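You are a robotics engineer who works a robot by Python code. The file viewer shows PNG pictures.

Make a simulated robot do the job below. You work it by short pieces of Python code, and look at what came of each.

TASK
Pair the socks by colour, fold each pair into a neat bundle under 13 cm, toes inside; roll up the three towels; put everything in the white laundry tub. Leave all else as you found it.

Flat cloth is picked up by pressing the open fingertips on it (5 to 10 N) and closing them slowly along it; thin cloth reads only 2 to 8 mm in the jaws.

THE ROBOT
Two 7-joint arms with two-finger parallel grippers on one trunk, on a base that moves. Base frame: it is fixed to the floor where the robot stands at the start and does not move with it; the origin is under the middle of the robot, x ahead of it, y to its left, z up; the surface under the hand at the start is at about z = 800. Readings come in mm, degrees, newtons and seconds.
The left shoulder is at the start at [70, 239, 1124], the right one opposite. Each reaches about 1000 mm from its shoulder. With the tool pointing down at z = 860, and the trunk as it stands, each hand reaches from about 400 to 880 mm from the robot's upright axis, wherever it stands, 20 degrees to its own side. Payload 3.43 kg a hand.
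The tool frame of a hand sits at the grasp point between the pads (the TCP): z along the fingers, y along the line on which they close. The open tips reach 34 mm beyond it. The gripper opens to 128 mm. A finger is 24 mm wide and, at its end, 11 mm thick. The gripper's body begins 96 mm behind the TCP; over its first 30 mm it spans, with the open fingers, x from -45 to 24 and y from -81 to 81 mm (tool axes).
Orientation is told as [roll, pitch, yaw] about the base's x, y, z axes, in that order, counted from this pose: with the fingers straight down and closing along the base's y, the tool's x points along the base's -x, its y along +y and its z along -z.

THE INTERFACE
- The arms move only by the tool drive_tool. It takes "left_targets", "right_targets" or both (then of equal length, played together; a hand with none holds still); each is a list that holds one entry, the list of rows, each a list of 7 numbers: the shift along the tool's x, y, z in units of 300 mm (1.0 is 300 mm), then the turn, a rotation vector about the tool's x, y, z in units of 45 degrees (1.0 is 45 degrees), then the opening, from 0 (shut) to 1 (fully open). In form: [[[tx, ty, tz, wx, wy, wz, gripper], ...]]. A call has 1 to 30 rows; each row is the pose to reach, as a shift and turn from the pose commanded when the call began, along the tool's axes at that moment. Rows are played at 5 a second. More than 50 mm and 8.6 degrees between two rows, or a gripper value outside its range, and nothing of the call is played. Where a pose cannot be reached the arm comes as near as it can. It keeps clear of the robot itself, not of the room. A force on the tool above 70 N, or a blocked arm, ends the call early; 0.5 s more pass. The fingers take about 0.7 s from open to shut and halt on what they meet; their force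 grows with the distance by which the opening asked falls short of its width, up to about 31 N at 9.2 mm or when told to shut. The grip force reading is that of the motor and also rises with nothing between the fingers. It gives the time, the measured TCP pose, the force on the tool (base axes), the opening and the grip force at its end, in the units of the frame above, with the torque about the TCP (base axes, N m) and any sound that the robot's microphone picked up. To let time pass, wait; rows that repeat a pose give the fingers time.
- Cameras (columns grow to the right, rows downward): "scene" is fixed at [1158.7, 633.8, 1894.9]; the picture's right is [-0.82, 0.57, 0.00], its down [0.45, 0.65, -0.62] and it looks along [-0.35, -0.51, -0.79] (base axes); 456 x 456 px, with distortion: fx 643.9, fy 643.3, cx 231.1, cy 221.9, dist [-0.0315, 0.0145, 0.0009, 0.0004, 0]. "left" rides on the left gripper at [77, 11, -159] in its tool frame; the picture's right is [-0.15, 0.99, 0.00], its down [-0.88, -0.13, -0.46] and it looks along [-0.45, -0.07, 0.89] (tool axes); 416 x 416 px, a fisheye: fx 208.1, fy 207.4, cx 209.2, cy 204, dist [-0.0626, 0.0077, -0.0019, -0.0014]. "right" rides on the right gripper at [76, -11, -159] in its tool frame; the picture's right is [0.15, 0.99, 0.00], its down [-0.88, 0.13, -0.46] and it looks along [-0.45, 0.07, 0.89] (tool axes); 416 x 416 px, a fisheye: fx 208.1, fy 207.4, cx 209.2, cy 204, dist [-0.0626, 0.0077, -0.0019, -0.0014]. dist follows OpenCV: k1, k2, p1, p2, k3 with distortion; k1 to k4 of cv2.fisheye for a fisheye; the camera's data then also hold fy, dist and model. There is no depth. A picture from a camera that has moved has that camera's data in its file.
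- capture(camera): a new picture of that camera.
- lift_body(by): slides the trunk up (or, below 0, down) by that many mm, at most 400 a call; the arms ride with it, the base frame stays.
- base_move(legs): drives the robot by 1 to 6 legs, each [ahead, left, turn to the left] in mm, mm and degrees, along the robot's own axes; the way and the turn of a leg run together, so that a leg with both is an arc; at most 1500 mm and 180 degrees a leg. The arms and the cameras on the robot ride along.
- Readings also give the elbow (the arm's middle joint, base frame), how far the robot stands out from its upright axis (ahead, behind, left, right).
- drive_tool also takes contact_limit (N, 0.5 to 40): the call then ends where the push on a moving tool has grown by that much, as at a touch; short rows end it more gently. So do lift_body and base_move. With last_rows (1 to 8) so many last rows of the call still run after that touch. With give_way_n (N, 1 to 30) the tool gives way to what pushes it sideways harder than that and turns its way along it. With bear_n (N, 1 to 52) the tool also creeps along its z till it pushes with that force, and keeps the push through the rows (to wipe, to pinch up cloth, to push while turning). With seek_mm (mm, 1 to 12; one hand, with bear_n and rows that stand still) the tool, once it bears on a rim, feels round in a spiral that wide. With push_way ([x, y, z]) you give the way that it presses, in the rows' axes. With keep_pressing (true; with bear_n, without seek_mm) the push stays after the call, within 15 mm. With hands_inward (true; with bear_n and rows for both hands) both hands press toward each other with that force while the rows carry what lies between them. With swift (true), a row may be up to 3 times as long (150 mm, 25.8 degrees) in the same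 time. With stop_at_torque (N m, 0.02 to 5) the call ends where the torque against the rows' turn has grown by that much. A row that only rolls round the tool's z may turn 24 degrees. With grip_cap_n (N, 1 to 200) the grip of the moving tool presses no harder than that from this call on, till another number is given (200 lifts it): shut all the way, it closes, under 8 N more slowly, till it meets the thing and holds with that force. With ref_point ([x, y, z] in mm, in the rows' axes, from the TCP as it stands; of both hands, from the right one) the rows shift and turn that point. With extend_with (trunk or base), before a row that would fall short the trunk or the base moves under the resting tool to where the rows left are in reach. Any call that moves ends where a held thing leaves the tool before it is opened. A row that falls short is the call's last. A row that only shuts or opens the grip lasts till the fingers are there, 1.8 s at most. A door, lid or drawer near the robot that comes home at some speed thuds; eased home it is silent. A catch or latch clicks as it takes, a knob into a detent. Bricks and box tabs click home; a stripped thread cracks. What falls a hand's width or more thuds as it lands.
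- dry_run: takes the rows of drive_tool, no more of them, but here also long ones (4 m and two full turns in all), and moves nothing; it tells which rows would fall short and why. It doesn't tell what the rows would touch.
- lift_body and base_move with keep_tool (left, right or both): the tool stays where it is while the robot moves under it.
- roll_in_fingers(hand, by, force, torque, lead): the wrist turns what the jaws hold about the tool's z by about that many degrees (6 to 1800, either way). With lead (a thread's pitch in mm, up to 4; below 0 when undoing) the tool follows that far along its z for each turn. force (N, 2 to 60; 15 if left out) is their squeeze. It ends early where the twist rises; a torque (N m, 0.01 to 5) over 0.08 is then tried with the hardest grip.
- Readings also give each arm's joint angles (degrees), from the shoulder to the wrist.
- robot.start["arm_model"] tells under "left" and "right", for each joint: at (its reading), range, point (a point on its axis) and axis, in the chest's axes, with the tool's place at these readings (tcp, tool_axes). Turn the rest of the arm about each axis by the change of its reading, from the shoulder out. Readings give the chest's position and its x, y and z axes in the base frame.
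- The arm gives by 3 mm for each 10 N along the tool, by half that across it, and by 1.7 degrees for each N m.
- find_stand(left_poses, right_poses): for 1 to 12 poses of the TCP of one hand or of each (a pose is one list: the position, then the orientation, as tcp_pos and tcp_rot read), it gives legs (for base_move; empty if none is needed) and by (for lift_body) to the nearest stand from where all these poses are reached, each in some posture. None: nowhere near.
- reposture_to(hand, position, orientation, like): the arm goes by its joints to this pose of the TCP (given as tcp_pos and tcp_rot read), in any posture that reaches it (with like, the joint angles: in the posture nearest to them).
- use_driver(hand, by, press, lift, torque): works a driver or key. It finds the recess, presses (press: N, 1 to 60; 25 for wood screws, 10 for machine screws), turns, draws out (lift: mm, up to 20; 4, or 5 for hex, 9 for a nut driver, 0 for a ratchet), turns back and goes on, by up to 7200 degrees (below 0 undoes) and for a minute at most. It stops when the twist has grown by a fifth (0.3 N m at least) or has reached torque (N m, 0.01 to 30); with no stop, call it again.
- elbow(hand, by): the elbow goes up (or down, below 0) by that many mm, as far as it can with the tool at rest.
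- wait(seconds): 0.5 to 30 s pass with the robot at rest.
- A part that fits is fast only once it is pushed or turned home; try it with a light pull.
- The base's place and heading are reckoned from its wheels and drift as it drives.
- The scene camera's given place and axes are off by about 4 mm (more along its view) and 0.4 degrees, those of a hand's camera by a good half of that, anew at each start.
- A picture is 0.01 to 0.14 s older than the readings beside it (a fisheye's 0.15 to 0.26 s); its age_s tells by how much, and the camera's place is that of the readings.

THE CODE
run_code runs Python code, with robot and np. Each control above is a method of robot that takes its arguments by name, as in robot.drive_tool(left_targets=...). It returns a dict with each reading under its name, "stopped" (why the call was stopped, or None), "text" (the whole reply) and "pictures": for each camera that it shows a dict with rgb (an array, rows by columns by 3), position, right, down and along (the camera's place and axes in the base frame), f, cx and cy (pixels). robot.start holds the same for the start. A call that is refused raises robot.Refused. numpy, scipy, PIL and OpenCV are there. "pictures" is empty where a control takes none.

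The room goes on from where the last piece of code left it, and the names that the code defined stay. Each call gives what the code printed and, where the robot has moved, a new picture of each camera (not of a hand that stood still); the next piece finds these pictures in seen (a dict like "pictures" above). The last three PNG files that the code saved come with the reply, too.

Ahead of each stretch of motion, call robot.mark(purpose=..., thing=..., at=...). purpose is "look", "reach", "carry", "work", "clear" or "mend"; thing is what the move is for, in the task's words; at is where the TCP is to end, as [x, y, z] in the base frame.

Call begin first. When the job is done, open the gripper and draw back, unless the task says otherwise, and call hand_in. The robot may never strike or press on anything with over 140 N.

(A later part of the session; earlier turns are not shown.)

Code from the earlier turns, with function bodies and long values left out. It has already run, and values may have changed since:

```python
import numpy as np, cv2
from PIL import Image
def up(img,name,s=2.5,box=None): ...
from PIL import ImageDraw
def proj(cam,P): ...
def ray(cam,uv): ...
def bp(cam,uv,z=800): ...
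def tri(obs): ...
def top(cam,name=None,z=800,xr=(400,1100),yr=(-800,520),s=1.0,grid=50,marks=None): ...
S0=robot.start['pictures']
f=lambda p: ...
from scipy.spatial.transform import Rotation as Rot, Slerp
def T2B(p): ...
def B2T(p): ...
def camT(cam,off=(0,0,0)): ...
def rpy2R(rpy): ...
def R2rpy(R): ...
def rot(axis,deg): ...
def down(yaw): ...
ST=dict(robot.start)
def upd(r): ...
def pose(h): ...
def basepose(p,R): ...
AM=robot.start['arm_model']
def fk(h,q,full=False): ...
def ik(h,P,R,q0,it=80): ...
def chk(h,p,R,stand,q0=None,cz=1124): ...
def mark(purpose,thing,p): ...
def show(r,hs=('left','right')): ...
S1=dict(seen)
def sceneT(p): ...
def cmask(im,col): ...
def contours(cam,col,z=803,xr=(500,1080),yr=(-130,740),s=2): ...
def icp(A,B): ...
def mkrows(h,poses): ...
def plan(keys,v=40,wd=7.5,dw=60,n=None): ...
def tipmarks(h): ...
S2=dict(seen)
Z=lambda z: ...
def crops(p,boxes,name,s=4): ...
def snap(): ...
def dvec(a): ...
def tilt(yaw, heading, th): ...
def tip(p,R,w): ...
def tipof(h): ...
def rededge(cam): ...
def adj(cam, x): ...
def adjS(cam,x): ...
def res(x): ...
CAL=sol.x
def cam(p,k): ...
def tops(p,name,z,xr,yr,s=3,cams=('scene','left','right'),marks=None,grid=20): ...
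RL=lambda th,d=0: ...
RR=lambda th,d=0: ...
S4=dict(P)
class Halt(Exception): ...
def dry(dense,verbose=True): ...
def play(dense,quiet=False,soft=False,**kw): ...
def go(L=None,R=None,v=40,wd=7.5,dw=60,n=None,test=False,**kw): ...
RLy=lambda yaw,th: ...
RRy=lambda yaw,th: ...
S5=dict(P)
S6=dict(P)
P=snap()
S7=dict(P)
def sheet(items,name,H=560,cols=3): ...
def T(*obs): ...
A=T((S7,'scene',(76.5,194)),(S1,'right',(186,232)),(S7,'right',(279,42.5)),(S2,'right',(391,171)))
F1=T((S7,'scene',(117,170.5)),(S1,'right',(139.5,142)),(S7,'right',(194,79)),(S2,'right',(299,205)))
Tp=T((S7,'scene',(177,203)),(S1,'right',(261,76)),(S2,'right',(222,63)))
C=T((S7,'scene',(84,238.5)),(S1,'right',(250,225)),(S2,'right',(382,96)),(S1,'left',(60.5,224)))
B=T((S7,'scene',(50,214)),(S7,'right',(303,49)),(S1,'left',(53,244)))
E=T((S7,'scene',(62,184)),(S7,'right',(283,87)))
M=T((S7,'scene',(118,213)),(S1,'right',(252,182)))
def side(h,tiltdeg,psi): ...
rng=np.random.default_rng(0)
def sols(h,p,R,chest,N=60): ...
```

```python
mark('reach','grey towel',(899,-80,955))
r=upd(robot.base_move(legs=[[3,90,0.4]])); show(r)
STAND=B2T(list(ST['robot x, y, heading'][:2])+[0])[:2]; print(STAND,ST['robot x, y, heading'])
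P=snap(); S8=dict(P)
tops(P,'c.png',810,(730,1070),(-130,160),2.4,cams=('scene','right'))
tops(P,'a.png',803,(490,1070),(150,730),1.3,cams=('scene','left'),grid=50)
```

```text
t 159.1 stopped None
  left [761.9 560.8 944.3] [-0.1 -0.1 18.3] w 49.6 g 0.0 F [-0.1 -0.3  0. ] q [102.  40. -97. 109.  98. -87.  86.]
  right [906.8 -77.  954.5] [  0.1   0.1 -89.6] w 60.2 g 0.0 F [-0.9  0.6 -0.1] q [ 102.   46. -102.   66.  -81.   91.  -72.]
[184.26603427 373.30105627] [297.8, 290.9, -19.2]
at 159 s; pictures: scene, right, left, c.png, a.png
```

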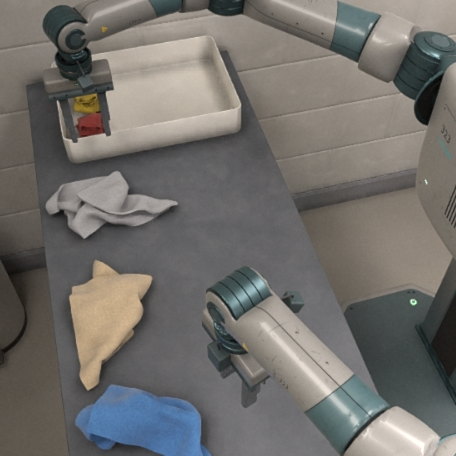

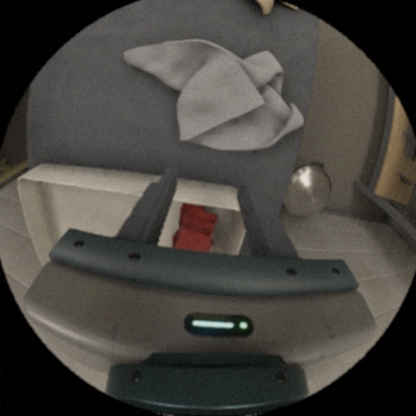

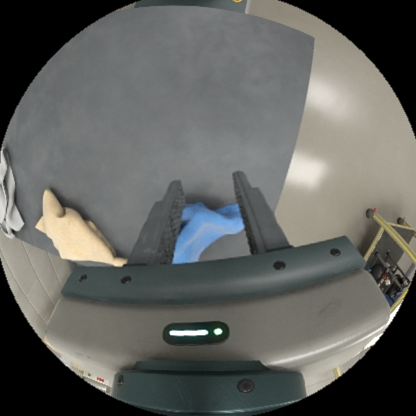

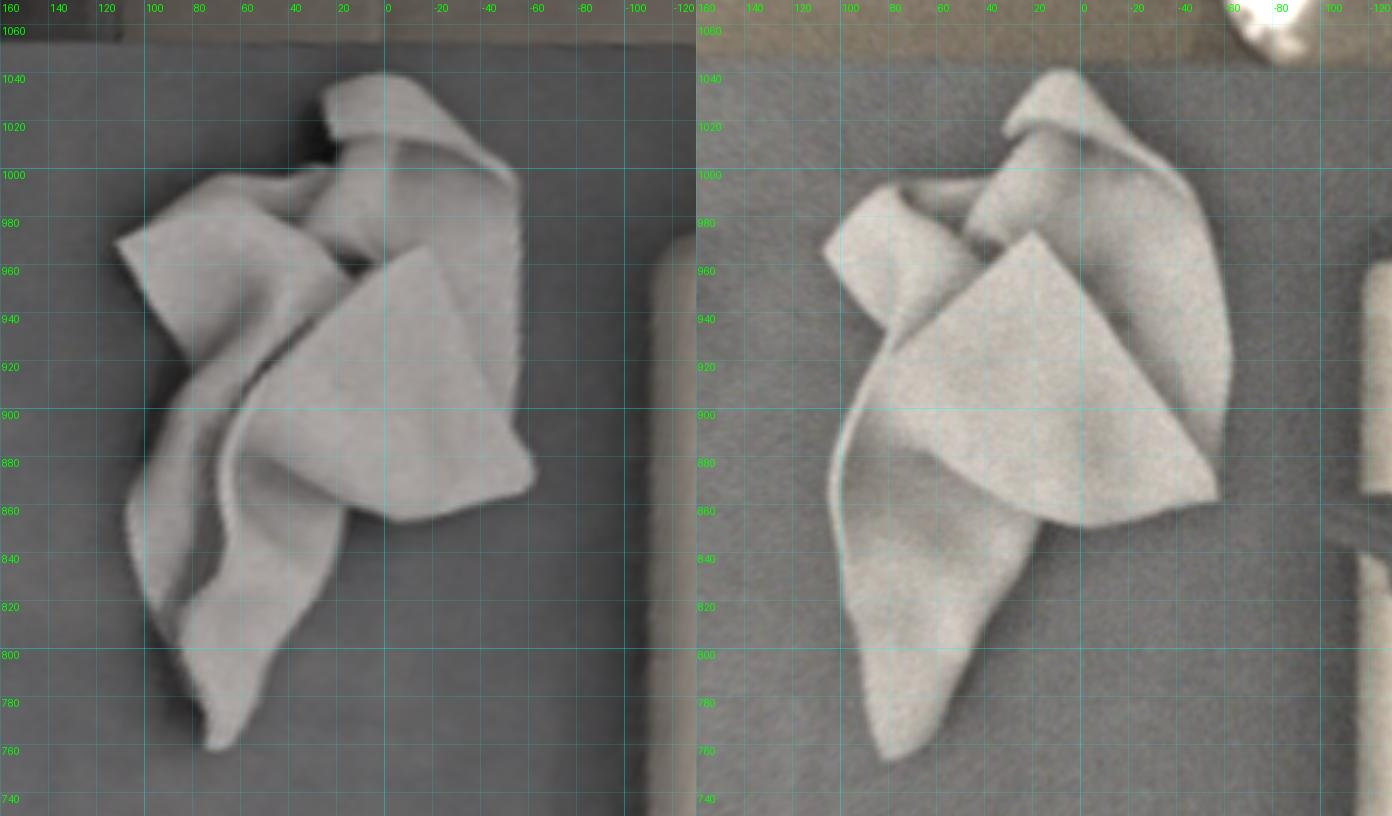

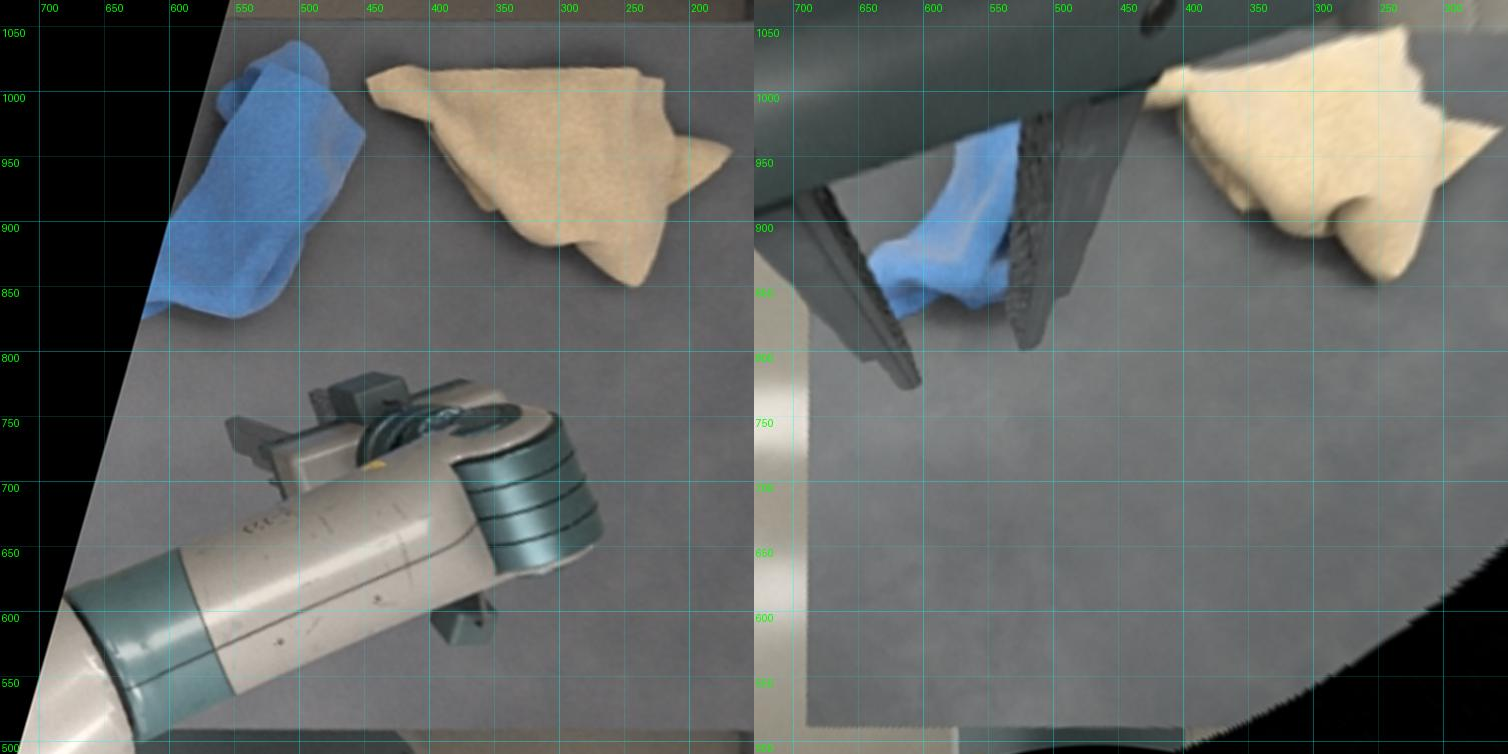

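```python
c=cam(S8,'right')
sheet([(S8,'right',(110,25,315,165))],'a.png',H=1000)
for n,p in [('A',A),('C',C),('tip',Tp)]: print(n,np.round(proj(c,p[0]),1))
print(bp(c,(262.5,102),847),bp(c,(268,51),807))
a=np.array([964,94,0.])
Rk=[((925,0,935),down(-135),45),tip(a+[-3,-8,865],tilt(-180,85,2),36),tip(a+Z(815),tilt(-185,85,2),36)]
go(R=Rk,test=True)
```

```text
A [264.9 102.7]
C [269.   49.9]
tip [123.3  51.7]
[961.71248642  17.06602332 847.        ] [967.6718499  107.30962604 807.        ]
14 rows; every row is in reach
at 159 s; pictures: scene, a.png
```

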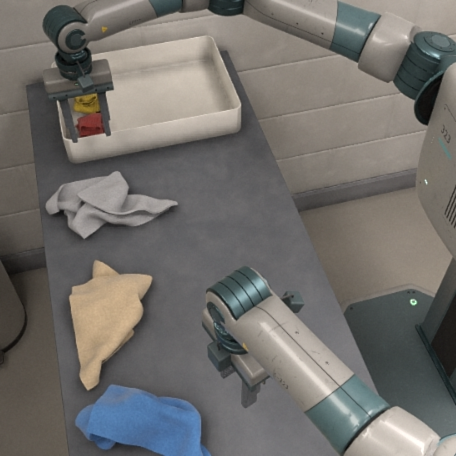

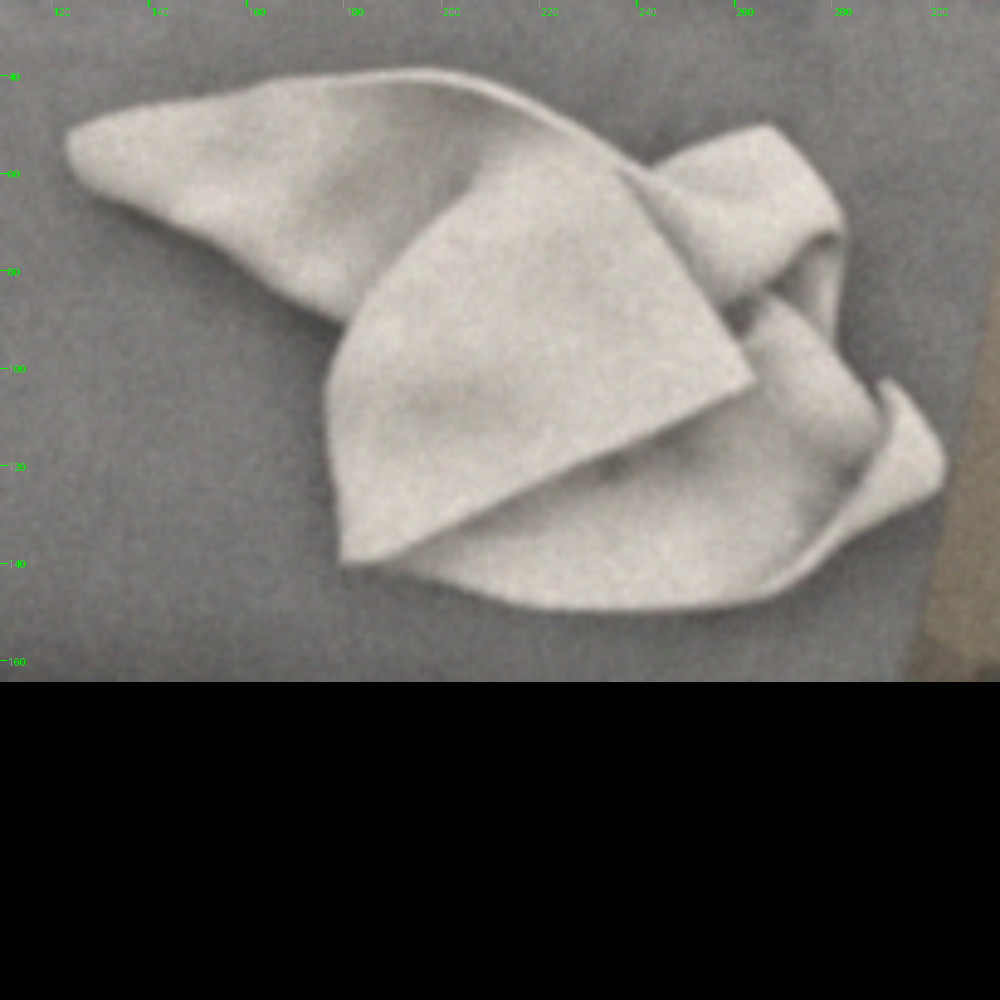

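```python
CAL[18]+=-2; CAL[19]+=-1.5
a=np.array([963,94,0.])
mark('reach','grey towel',a+Z(838))
Rk=[((925,0,935),down(-135),45),tip(a+[-3,-6,865],tilt(-180,85,2),36),tip(a+Z(822),tilt(-185,85,2),36)]
r=go(R=Rk,v=[35,30,16])
P=snap()
crops(P,[('right',(120,60,300,240)),('scene',(30,150,150,270))],'b.png',5)
tops(P,'c.png',808,(900,1050),(20,170),5,cams=('right',),marks=tipmarks('right'))
```

```text
t 162.7 stopped None
  right [963.2  96.3 856.3] [2.300e+00 1.000e-01 1.748e+02] w 36.2 g 0.0 F [ 0.1 -0.1  1.2] q [  94.   27. -106.   58.  -81.   81.   36.]
at 163 s; pictures: scene, right, b.png, c.png
```

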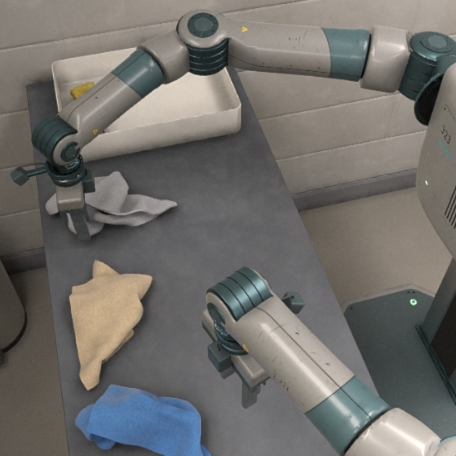

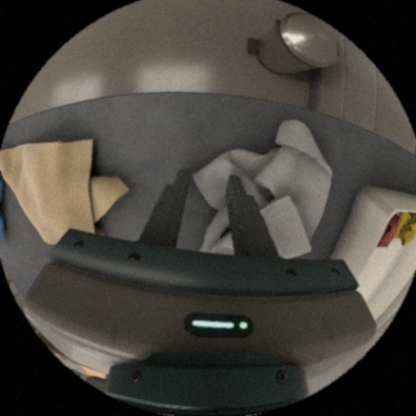

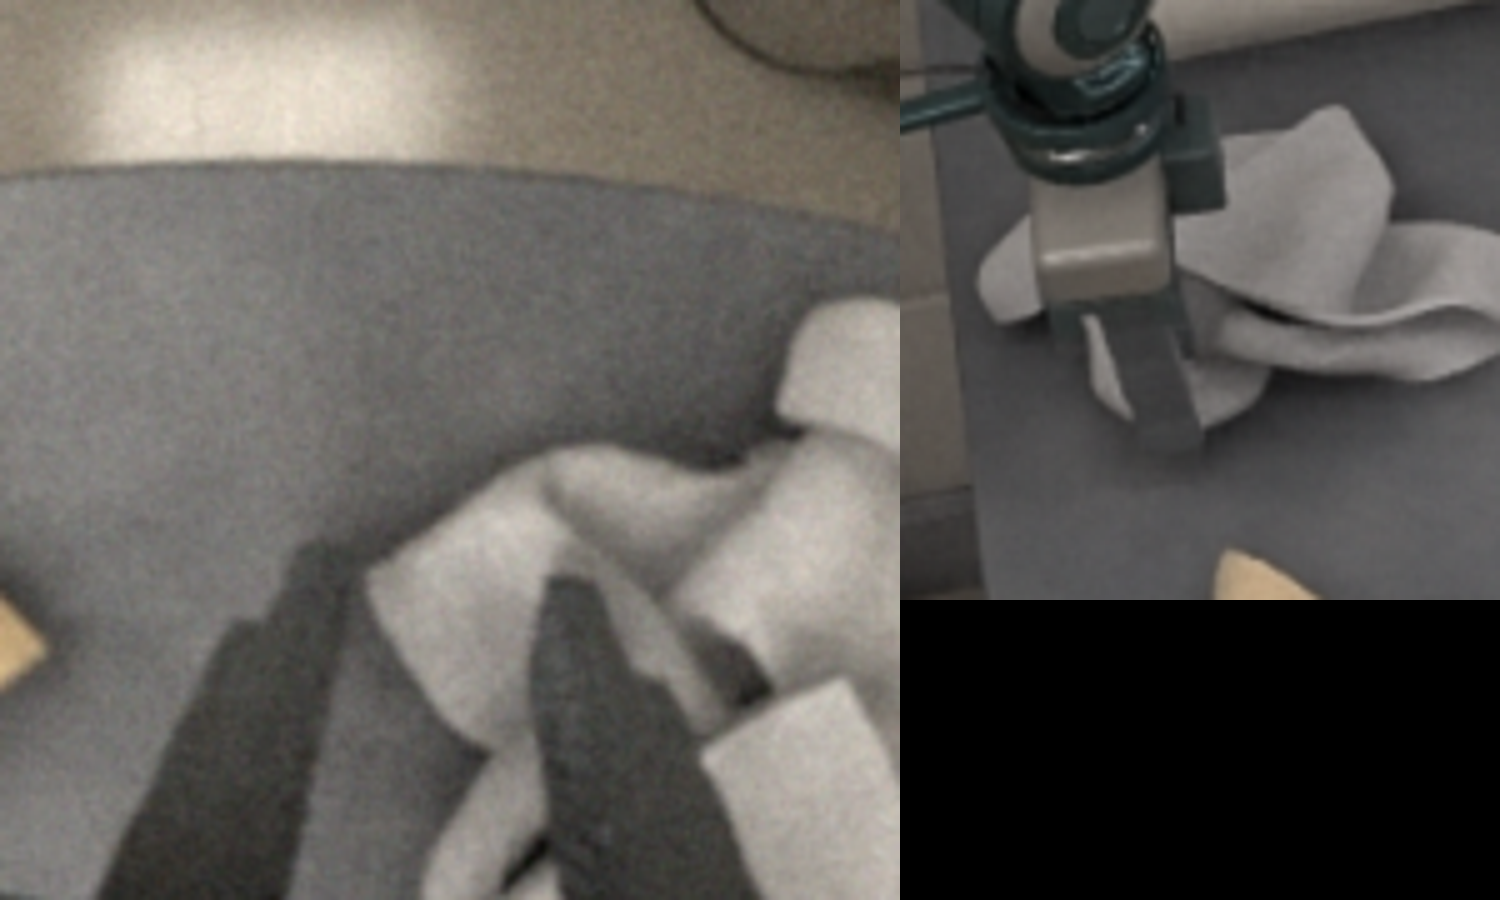

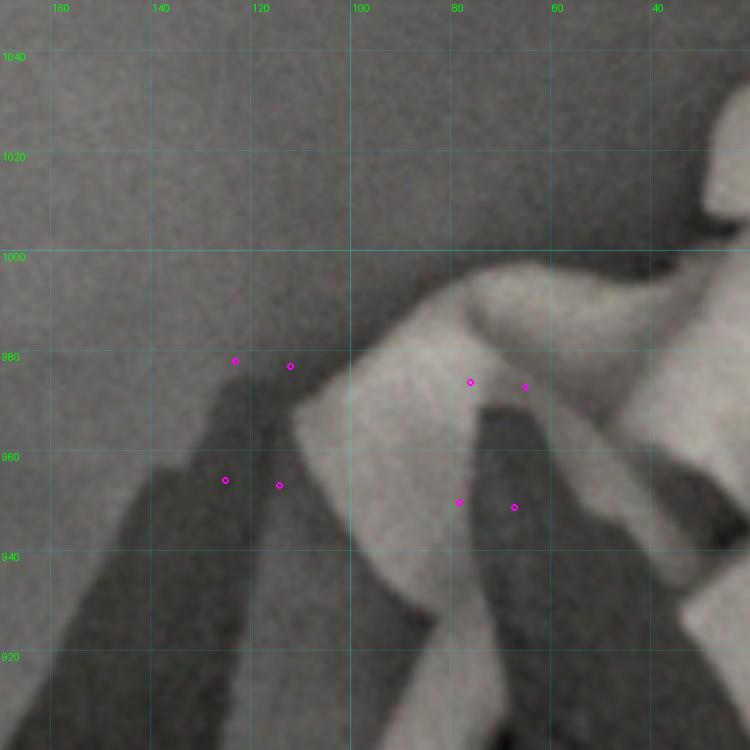

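```python
a=np.array([963,98,0.]); din=dvec(-95)
r=go(R=[tip(a+Z(808),tilt(-185,85,4),41)],n=[3],quiet=True)
t=tipof('right')
r=go(R=[tip(t,tilt(-185,85,4),41),tip(t+8*din,tilt(-185,85,5),22),tip(t+17*din,tilt(-185,85,8),0),(None,None,0)],n=[4,3,4,1],bear_n=6)
P=snap()
crops(P,[('right',(120,60,300,240)),('scene',(30,150,150,270))],'b.png',5)
```

```text
t 166.5 stopped None
  right [962.   86.7 842. ] [  7.7   0.  174.7] w 7.8 g 5.2 F [-0.   2.4  4.9] q [  94.   25. -108.   57.  -84.   82.   37.]
at 167 s; pictures: scene, right, b.png
```

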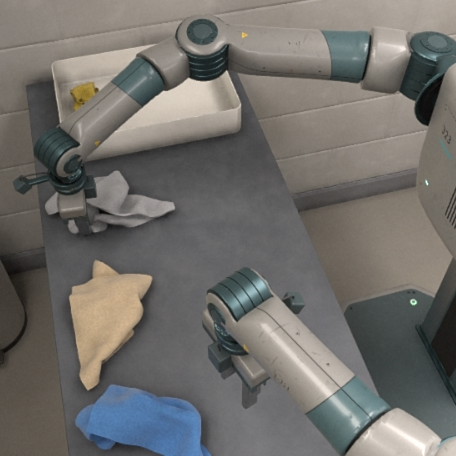

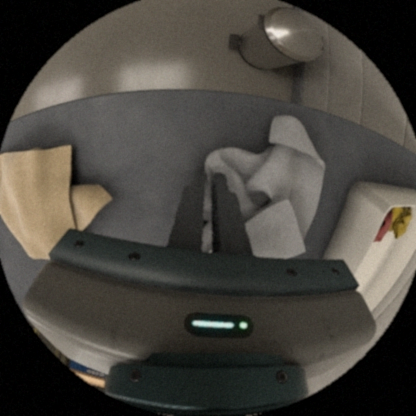

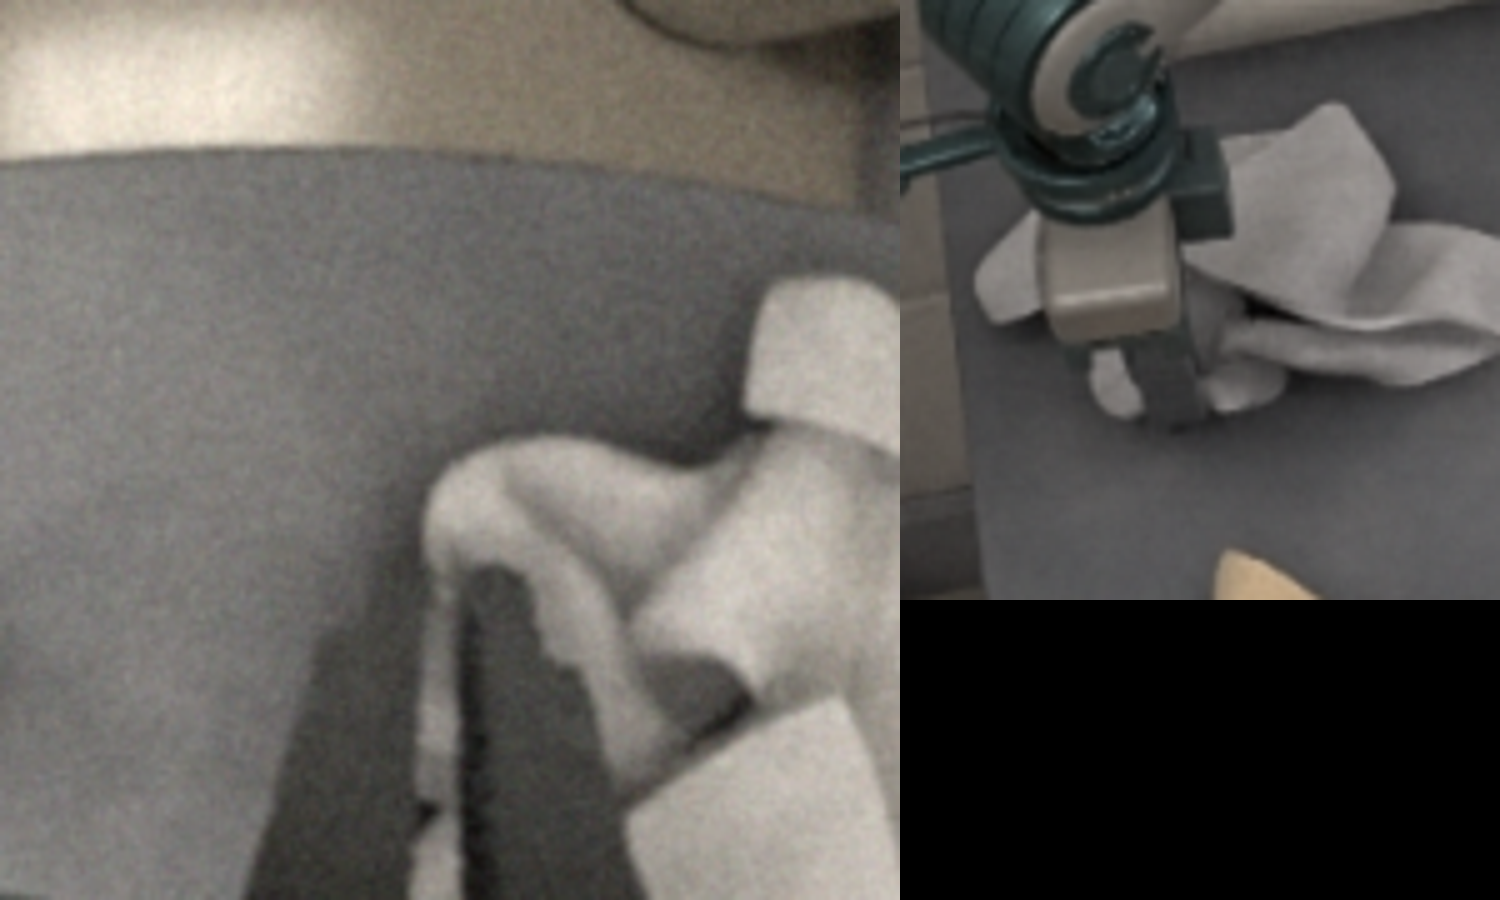

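```python
t=tipof('right')
Rk=[tip(t+[-10,0,70],tilt(-178,85,3),0),tip((890,110,1030),tilt(-145,-90,12),0),tip((790,190,1170),tilt(-110,-90,35),0),tip((730,250,1245),side('right',35,0),0)]
q=None
for k in Rk: q=chk('right',np.round(k[0]),k[1],STAND,q)
mark('work','grey towel',Rk[-1][0])
r=go(R=Rk,v=[25,36,36,30],grip_cap_n=40)
P=snap()
up(P['scene']['rgb'],'a.png',2.5)
```

```text
right [952.  84. 912.] [  98.   28. -106.   59.  -80.   86.   27.] 0.1 0.0 elbow [ 644.  -39. 1175.]
right [ 890.  103. 1063.] [109.  38. -99.  71. -67.  91.  -1.] 0.1 0.0 elbow [ 595. -102. 1239.]
right [ 790.  170. 1198.] [112.  46. -84.  86. -50.  88. -22.] 0.0 0.0 elbow [ 547. -154. 1250.]
right [ 730.  222. 1265.] [107.  51. -71.  97. -42.  74. -33.] 0.0 0.0 elbow [ 532. -179. 1222.]
t 170.5 stopped None
  right [ 728.9  221.8 1261. ] [ -0.5  54.6 -90.6] w 4.4 g 31.0 F [-0.4  0.5 -2.3] q [104.  51. -66.  99. -44.  75. -30.]
at 172 s; pictures: scene, right, a.png
```

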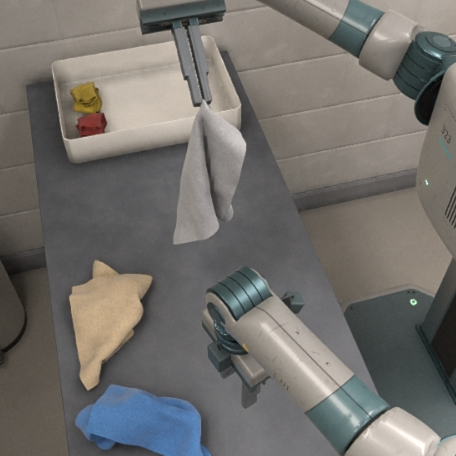

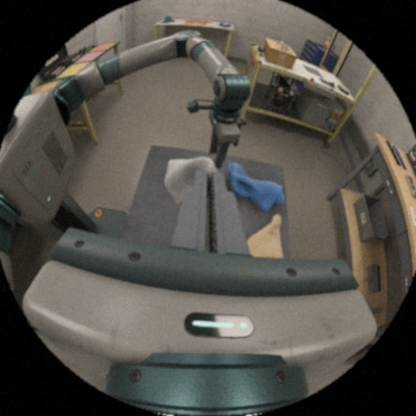

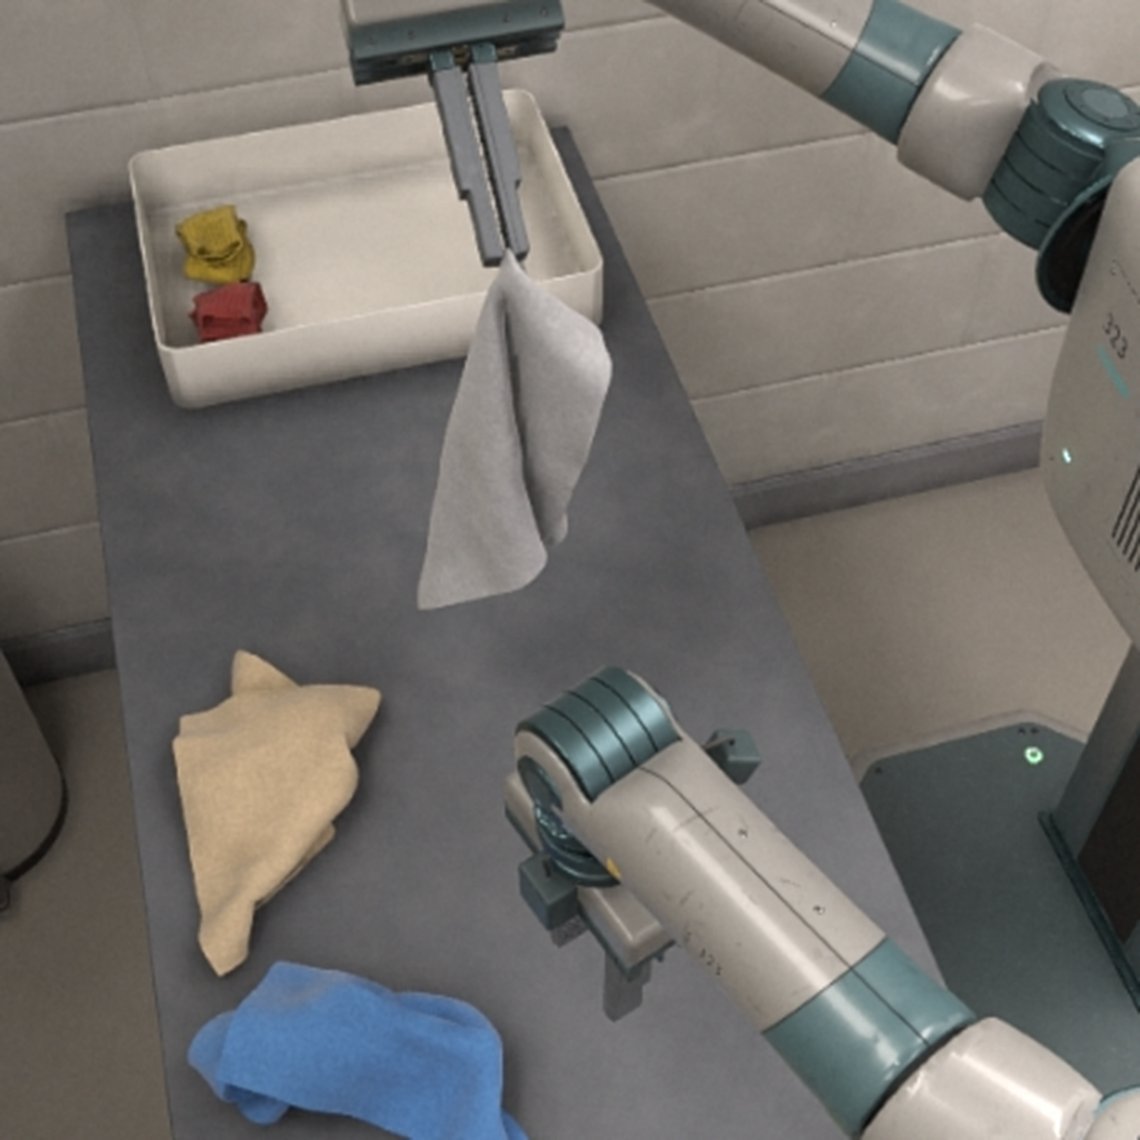

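```python
p=np.array([750,530,1030.]); Rl=side('left',15,0)
q=chk('left',p,Rl,STAND,[88,55,-125,100,0,45,-125])
bpz=basepose(p,Rl); print(bpz)
mark('reach','grey towel',p)
r=upd(robot.reposture_to(hand='left',position=bpz[:3],orientation=bpz[3:],like=[float(x) for x in q])); show(r)
print([l for l in r['text'].split('\n') if 'allow' in l or 'elbow' in l])
P=snap()
up(P['left']['rgb'],'b.png',2.5)
crops(P,[('scene',(150,80,270,260))],'a.png',5)
```

```text
left [ 750.  530. 1030.] [ 109.   58. -122.  106.    3.   44. -100.] 0.0 0.0 elbow [ 498.  960. 1192.]
[883.4623933590634, 250.78715979945113, 1029.9999999999998, 6.3611093629270335e-15, 75.00000000000001, 70.60000000000001]
t 178.0 stopped None
  left [ 750.6  529.9 1030. ] [ 0.2 75.1 90. ] w 49.6 g 0.1 F [-1.6  3.3 -0.4] q [ 106.   60. -117.  107.   -2.   44.  -96.]
  right [ 728.5  222.6 1260.9] [  0.3  54.9 -89.5] w 4.4 g 30.3 F [-1.1  0.6 -2.4] q [104.  51. -66.  99. -44.  75. -30.]
['left_elbow: [786.0, 746.0, 1177.0]', 'right_elbow: [449.0, -350.0, 1208.0]']
at 178 s; pictures: scene, left, b.png, a.png
```

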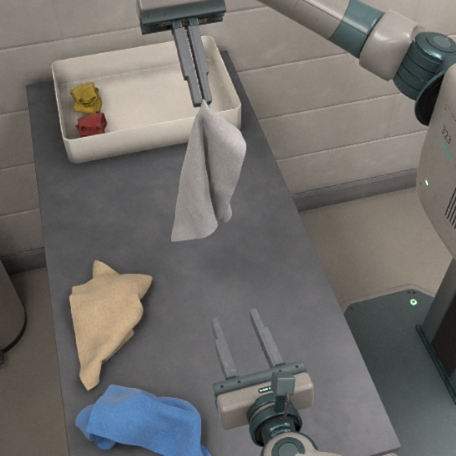

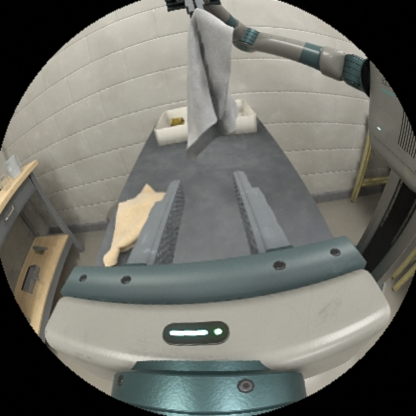

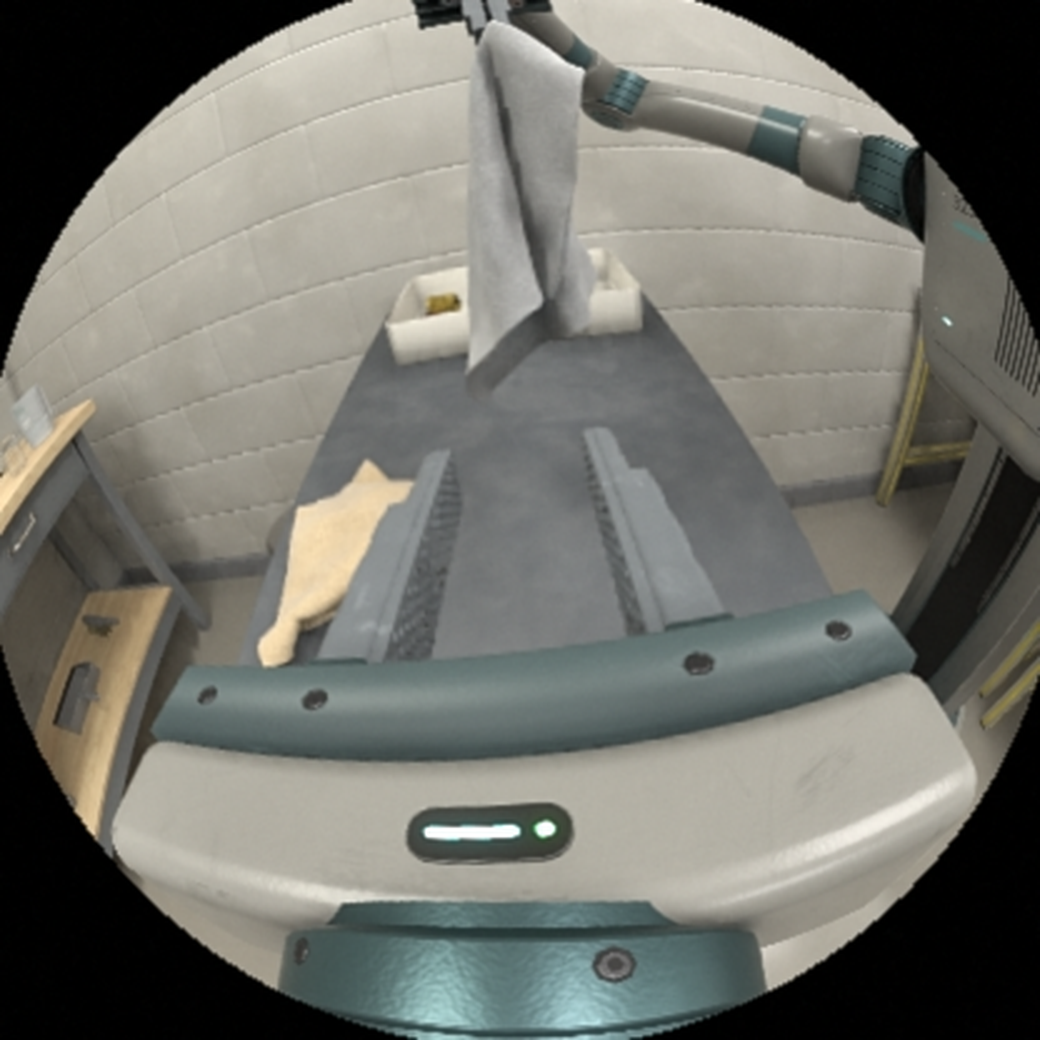

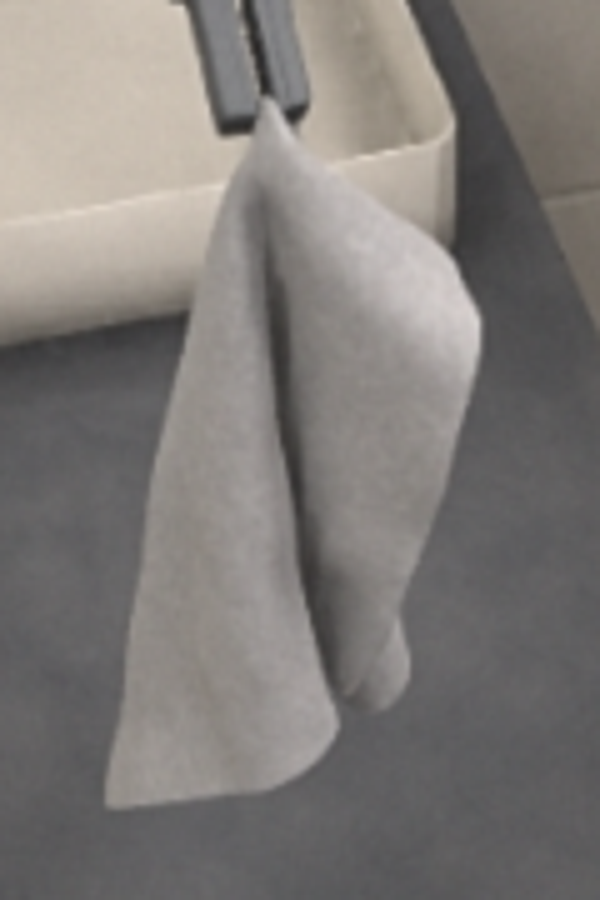

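```python
S9=dict(P)
sheet([(S9,'left',(150,0,270,170)),(S9,'scene',(150,85,270,255))],'a.png',H=1000)
sheet([(S9,'right',(150,130,250,230))],'b.png',H=900)
print(tipof('right'))
print('corner',T((S9,'scene',(171,241)),(S9,'left',(188,149))))
print('shoulder',T((S9,'scene',(245.5,143)),(S9,'left',(233,28))))
```

```text
[ 728.45119368  250.44191585 1241.35008942]
corner (array([796., 271., 954.]), array([7.5, 7.5]))
shoulder (array([ 674.,  302., 1195.]), array([0.2, 0.2]))
at 178 s; pictures: a.png, b.png
```

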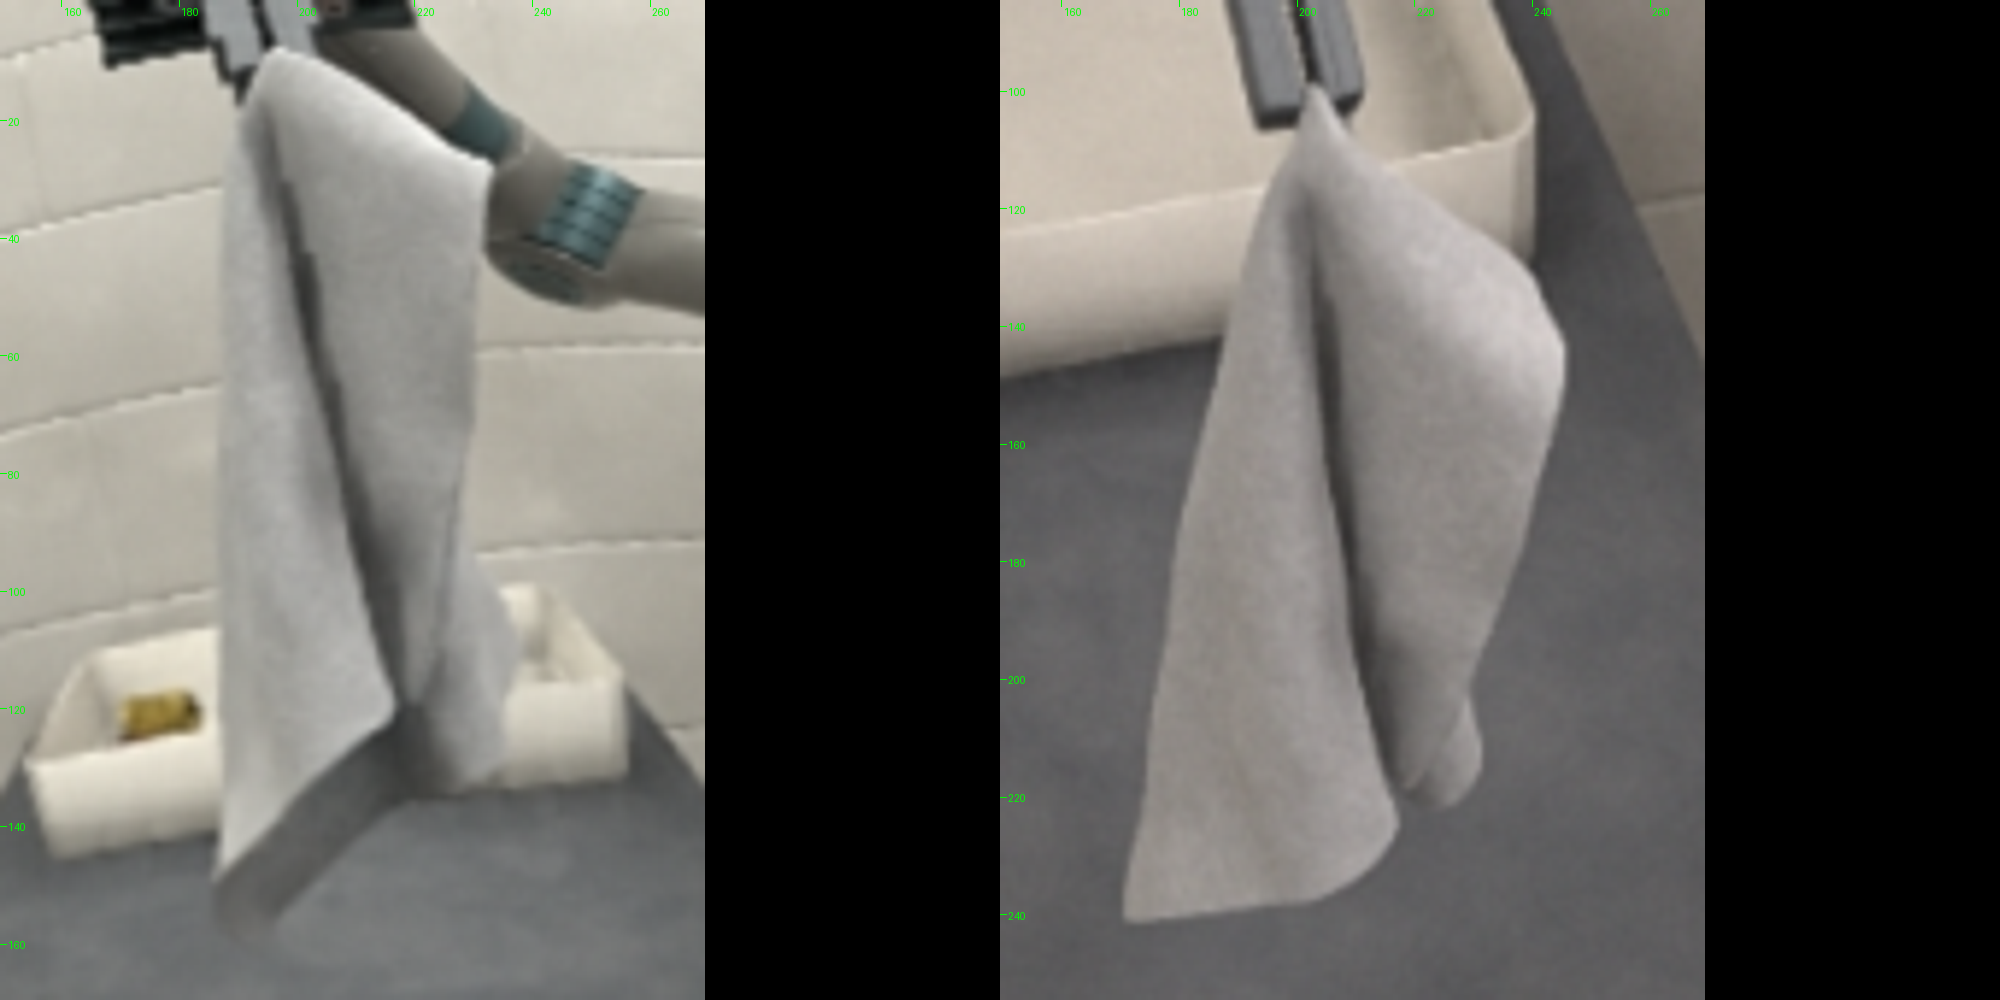

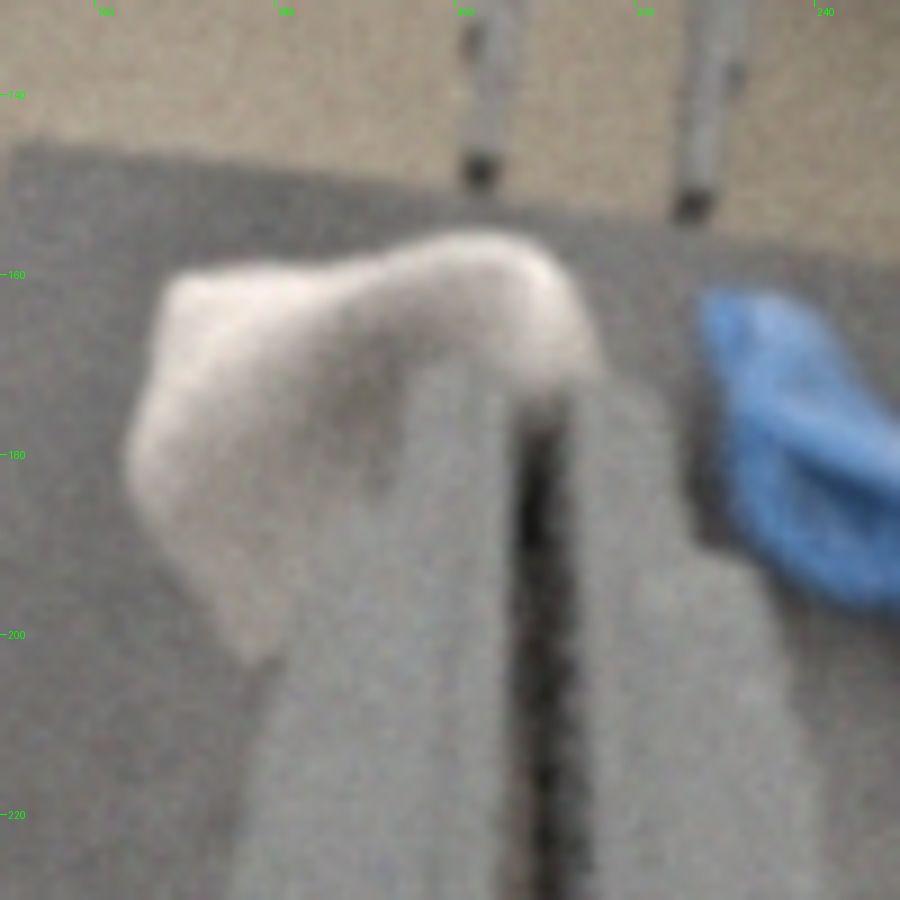

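```python
P=snap(); S9=dict(P)
def epi(S,k1,uv,k2,box,name,zs=None,H=1000):
    c1,c2=cam(S,k1),cam(S,k2); d=ray(c1,uv)[0]
    a=S[k2]['rgb']
    im=Image.fromarray(a).crop(box); s=H/max(im.size); im=im.resize((int(im.width*s),int(im.height*s)),Image.BICUBIC); D=ImageDraw.Draw(im)
    for z in zs:
        p=c1['position']+d*(z-c1['position'][2])/d[2]; u=(proj(c2,p)+.5-np.array(box[:2]))*s
        D.ellipse([u[0]-2,u[1]-2,u[0]+2,u[1]+2],fill='red'); D.text((u[0]+4,u[1]-4),str(np.round(p).astype(int)),fill='yellow')
    im.save(name)
sheet([(S9,'left',(160,90,250,170)),(S9,'scene',(160,180,250,255))],'a.png',H=800)
epi(S9,'scene',(171,241),'left',(160,90,250,170),'b.png',zs=range(860,1060,20))
```

```text
at 178 s; pictures: a.png, b.png
```

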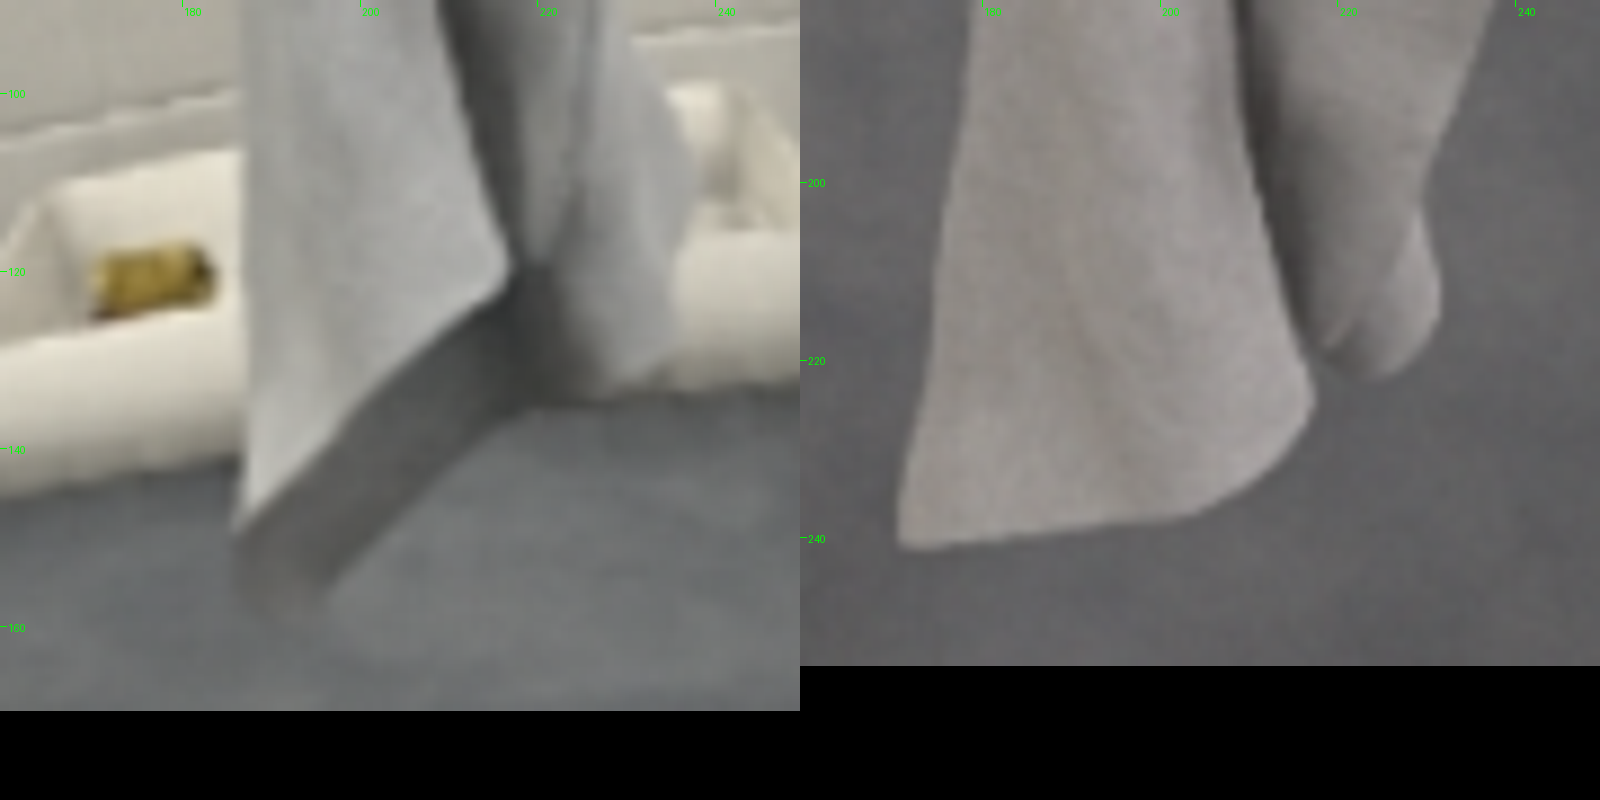

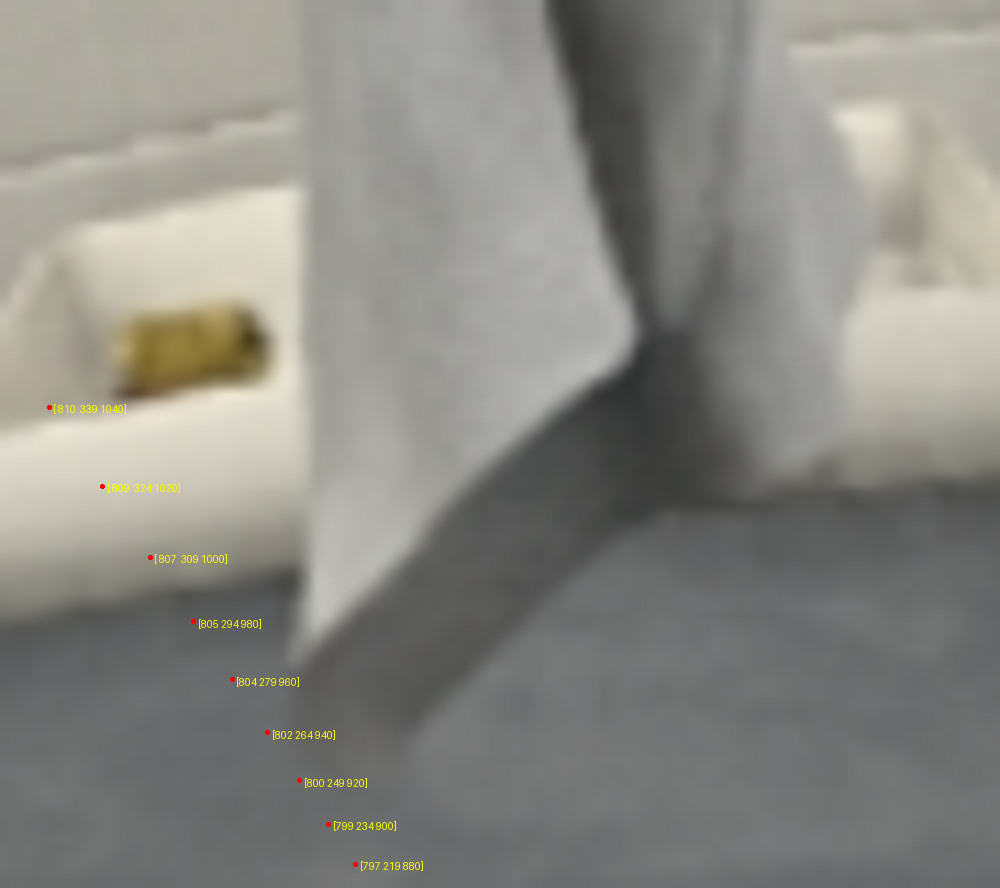

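```python
g=tipof('right')
for n,a,b in [('bottom of shoulder panel',(218,219),(219,120)),('front panel right',(217,225),(217,120)),('lobe',(231,212),(238,110)),('lobe2',(226,221),(233,130)),('shoulder',(245.5,143),(233,29)),('K',(171,241),(186,149))]:
    p,e=T((S9,'scene',a),(S9,'left',b)); print(n,p,e,round(np.linalg.norm(p-g)))
print(T((S9,'scene',(245.5,143)),(S9,'left',(233,29)),(S9,'right',(168,160))))
print(T((S9,'scene',(240,131)),(S9,'right',(164,180))))
epi(S9,'right',(178,203),'left',(150,0,270,170),'b.png',zs=range(900,1240,30))
print(proj(cam(S9,'scene'),g),proj(cam(S9,'left'),g),proj(cam(S9,'scene'),np.array(tipmarks('left'))))
sheet([(S9,'scene',(195,295,295,385))],'a.png',H=700)
```

```text
bottom of shoulder panel [ 720.  300. 1021.] [0.4 0.4] 226
front panel right [ 725.  317. 1027.] [1.4 1.4] 224
lobe [ 691.  304. 1037.] [6.9 6.9] 215
lobe2 [698. 285. 991.] [3.8 3.8] 255
shoulder [ 673.  301. 1194.] [0.5 0.5] 89
K [798. 274. 957.] [5.7 5.7] 294
(array([ 675.,  307., 1196.]), array([2.7, 3.5, 2.8]))
(array([ 676.,  277., 1198.]), array([1.1, 1.1]))
[201.26994147 104.95359232] [195.50132121  15.03267656] [[217.0252133  327.95702135]
 [210.16172929 329.65113564]
 [247.68000088 320.3831362 ]
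 [254.41324918 318.71793079]
 [215.66302997 317.12129293]
 [208.69463486 318.82173375]
 [246.78187455 309.52102698]
 [253.61603388 307.85044675]]
at 178 s; pictures: b.png, a.png
```

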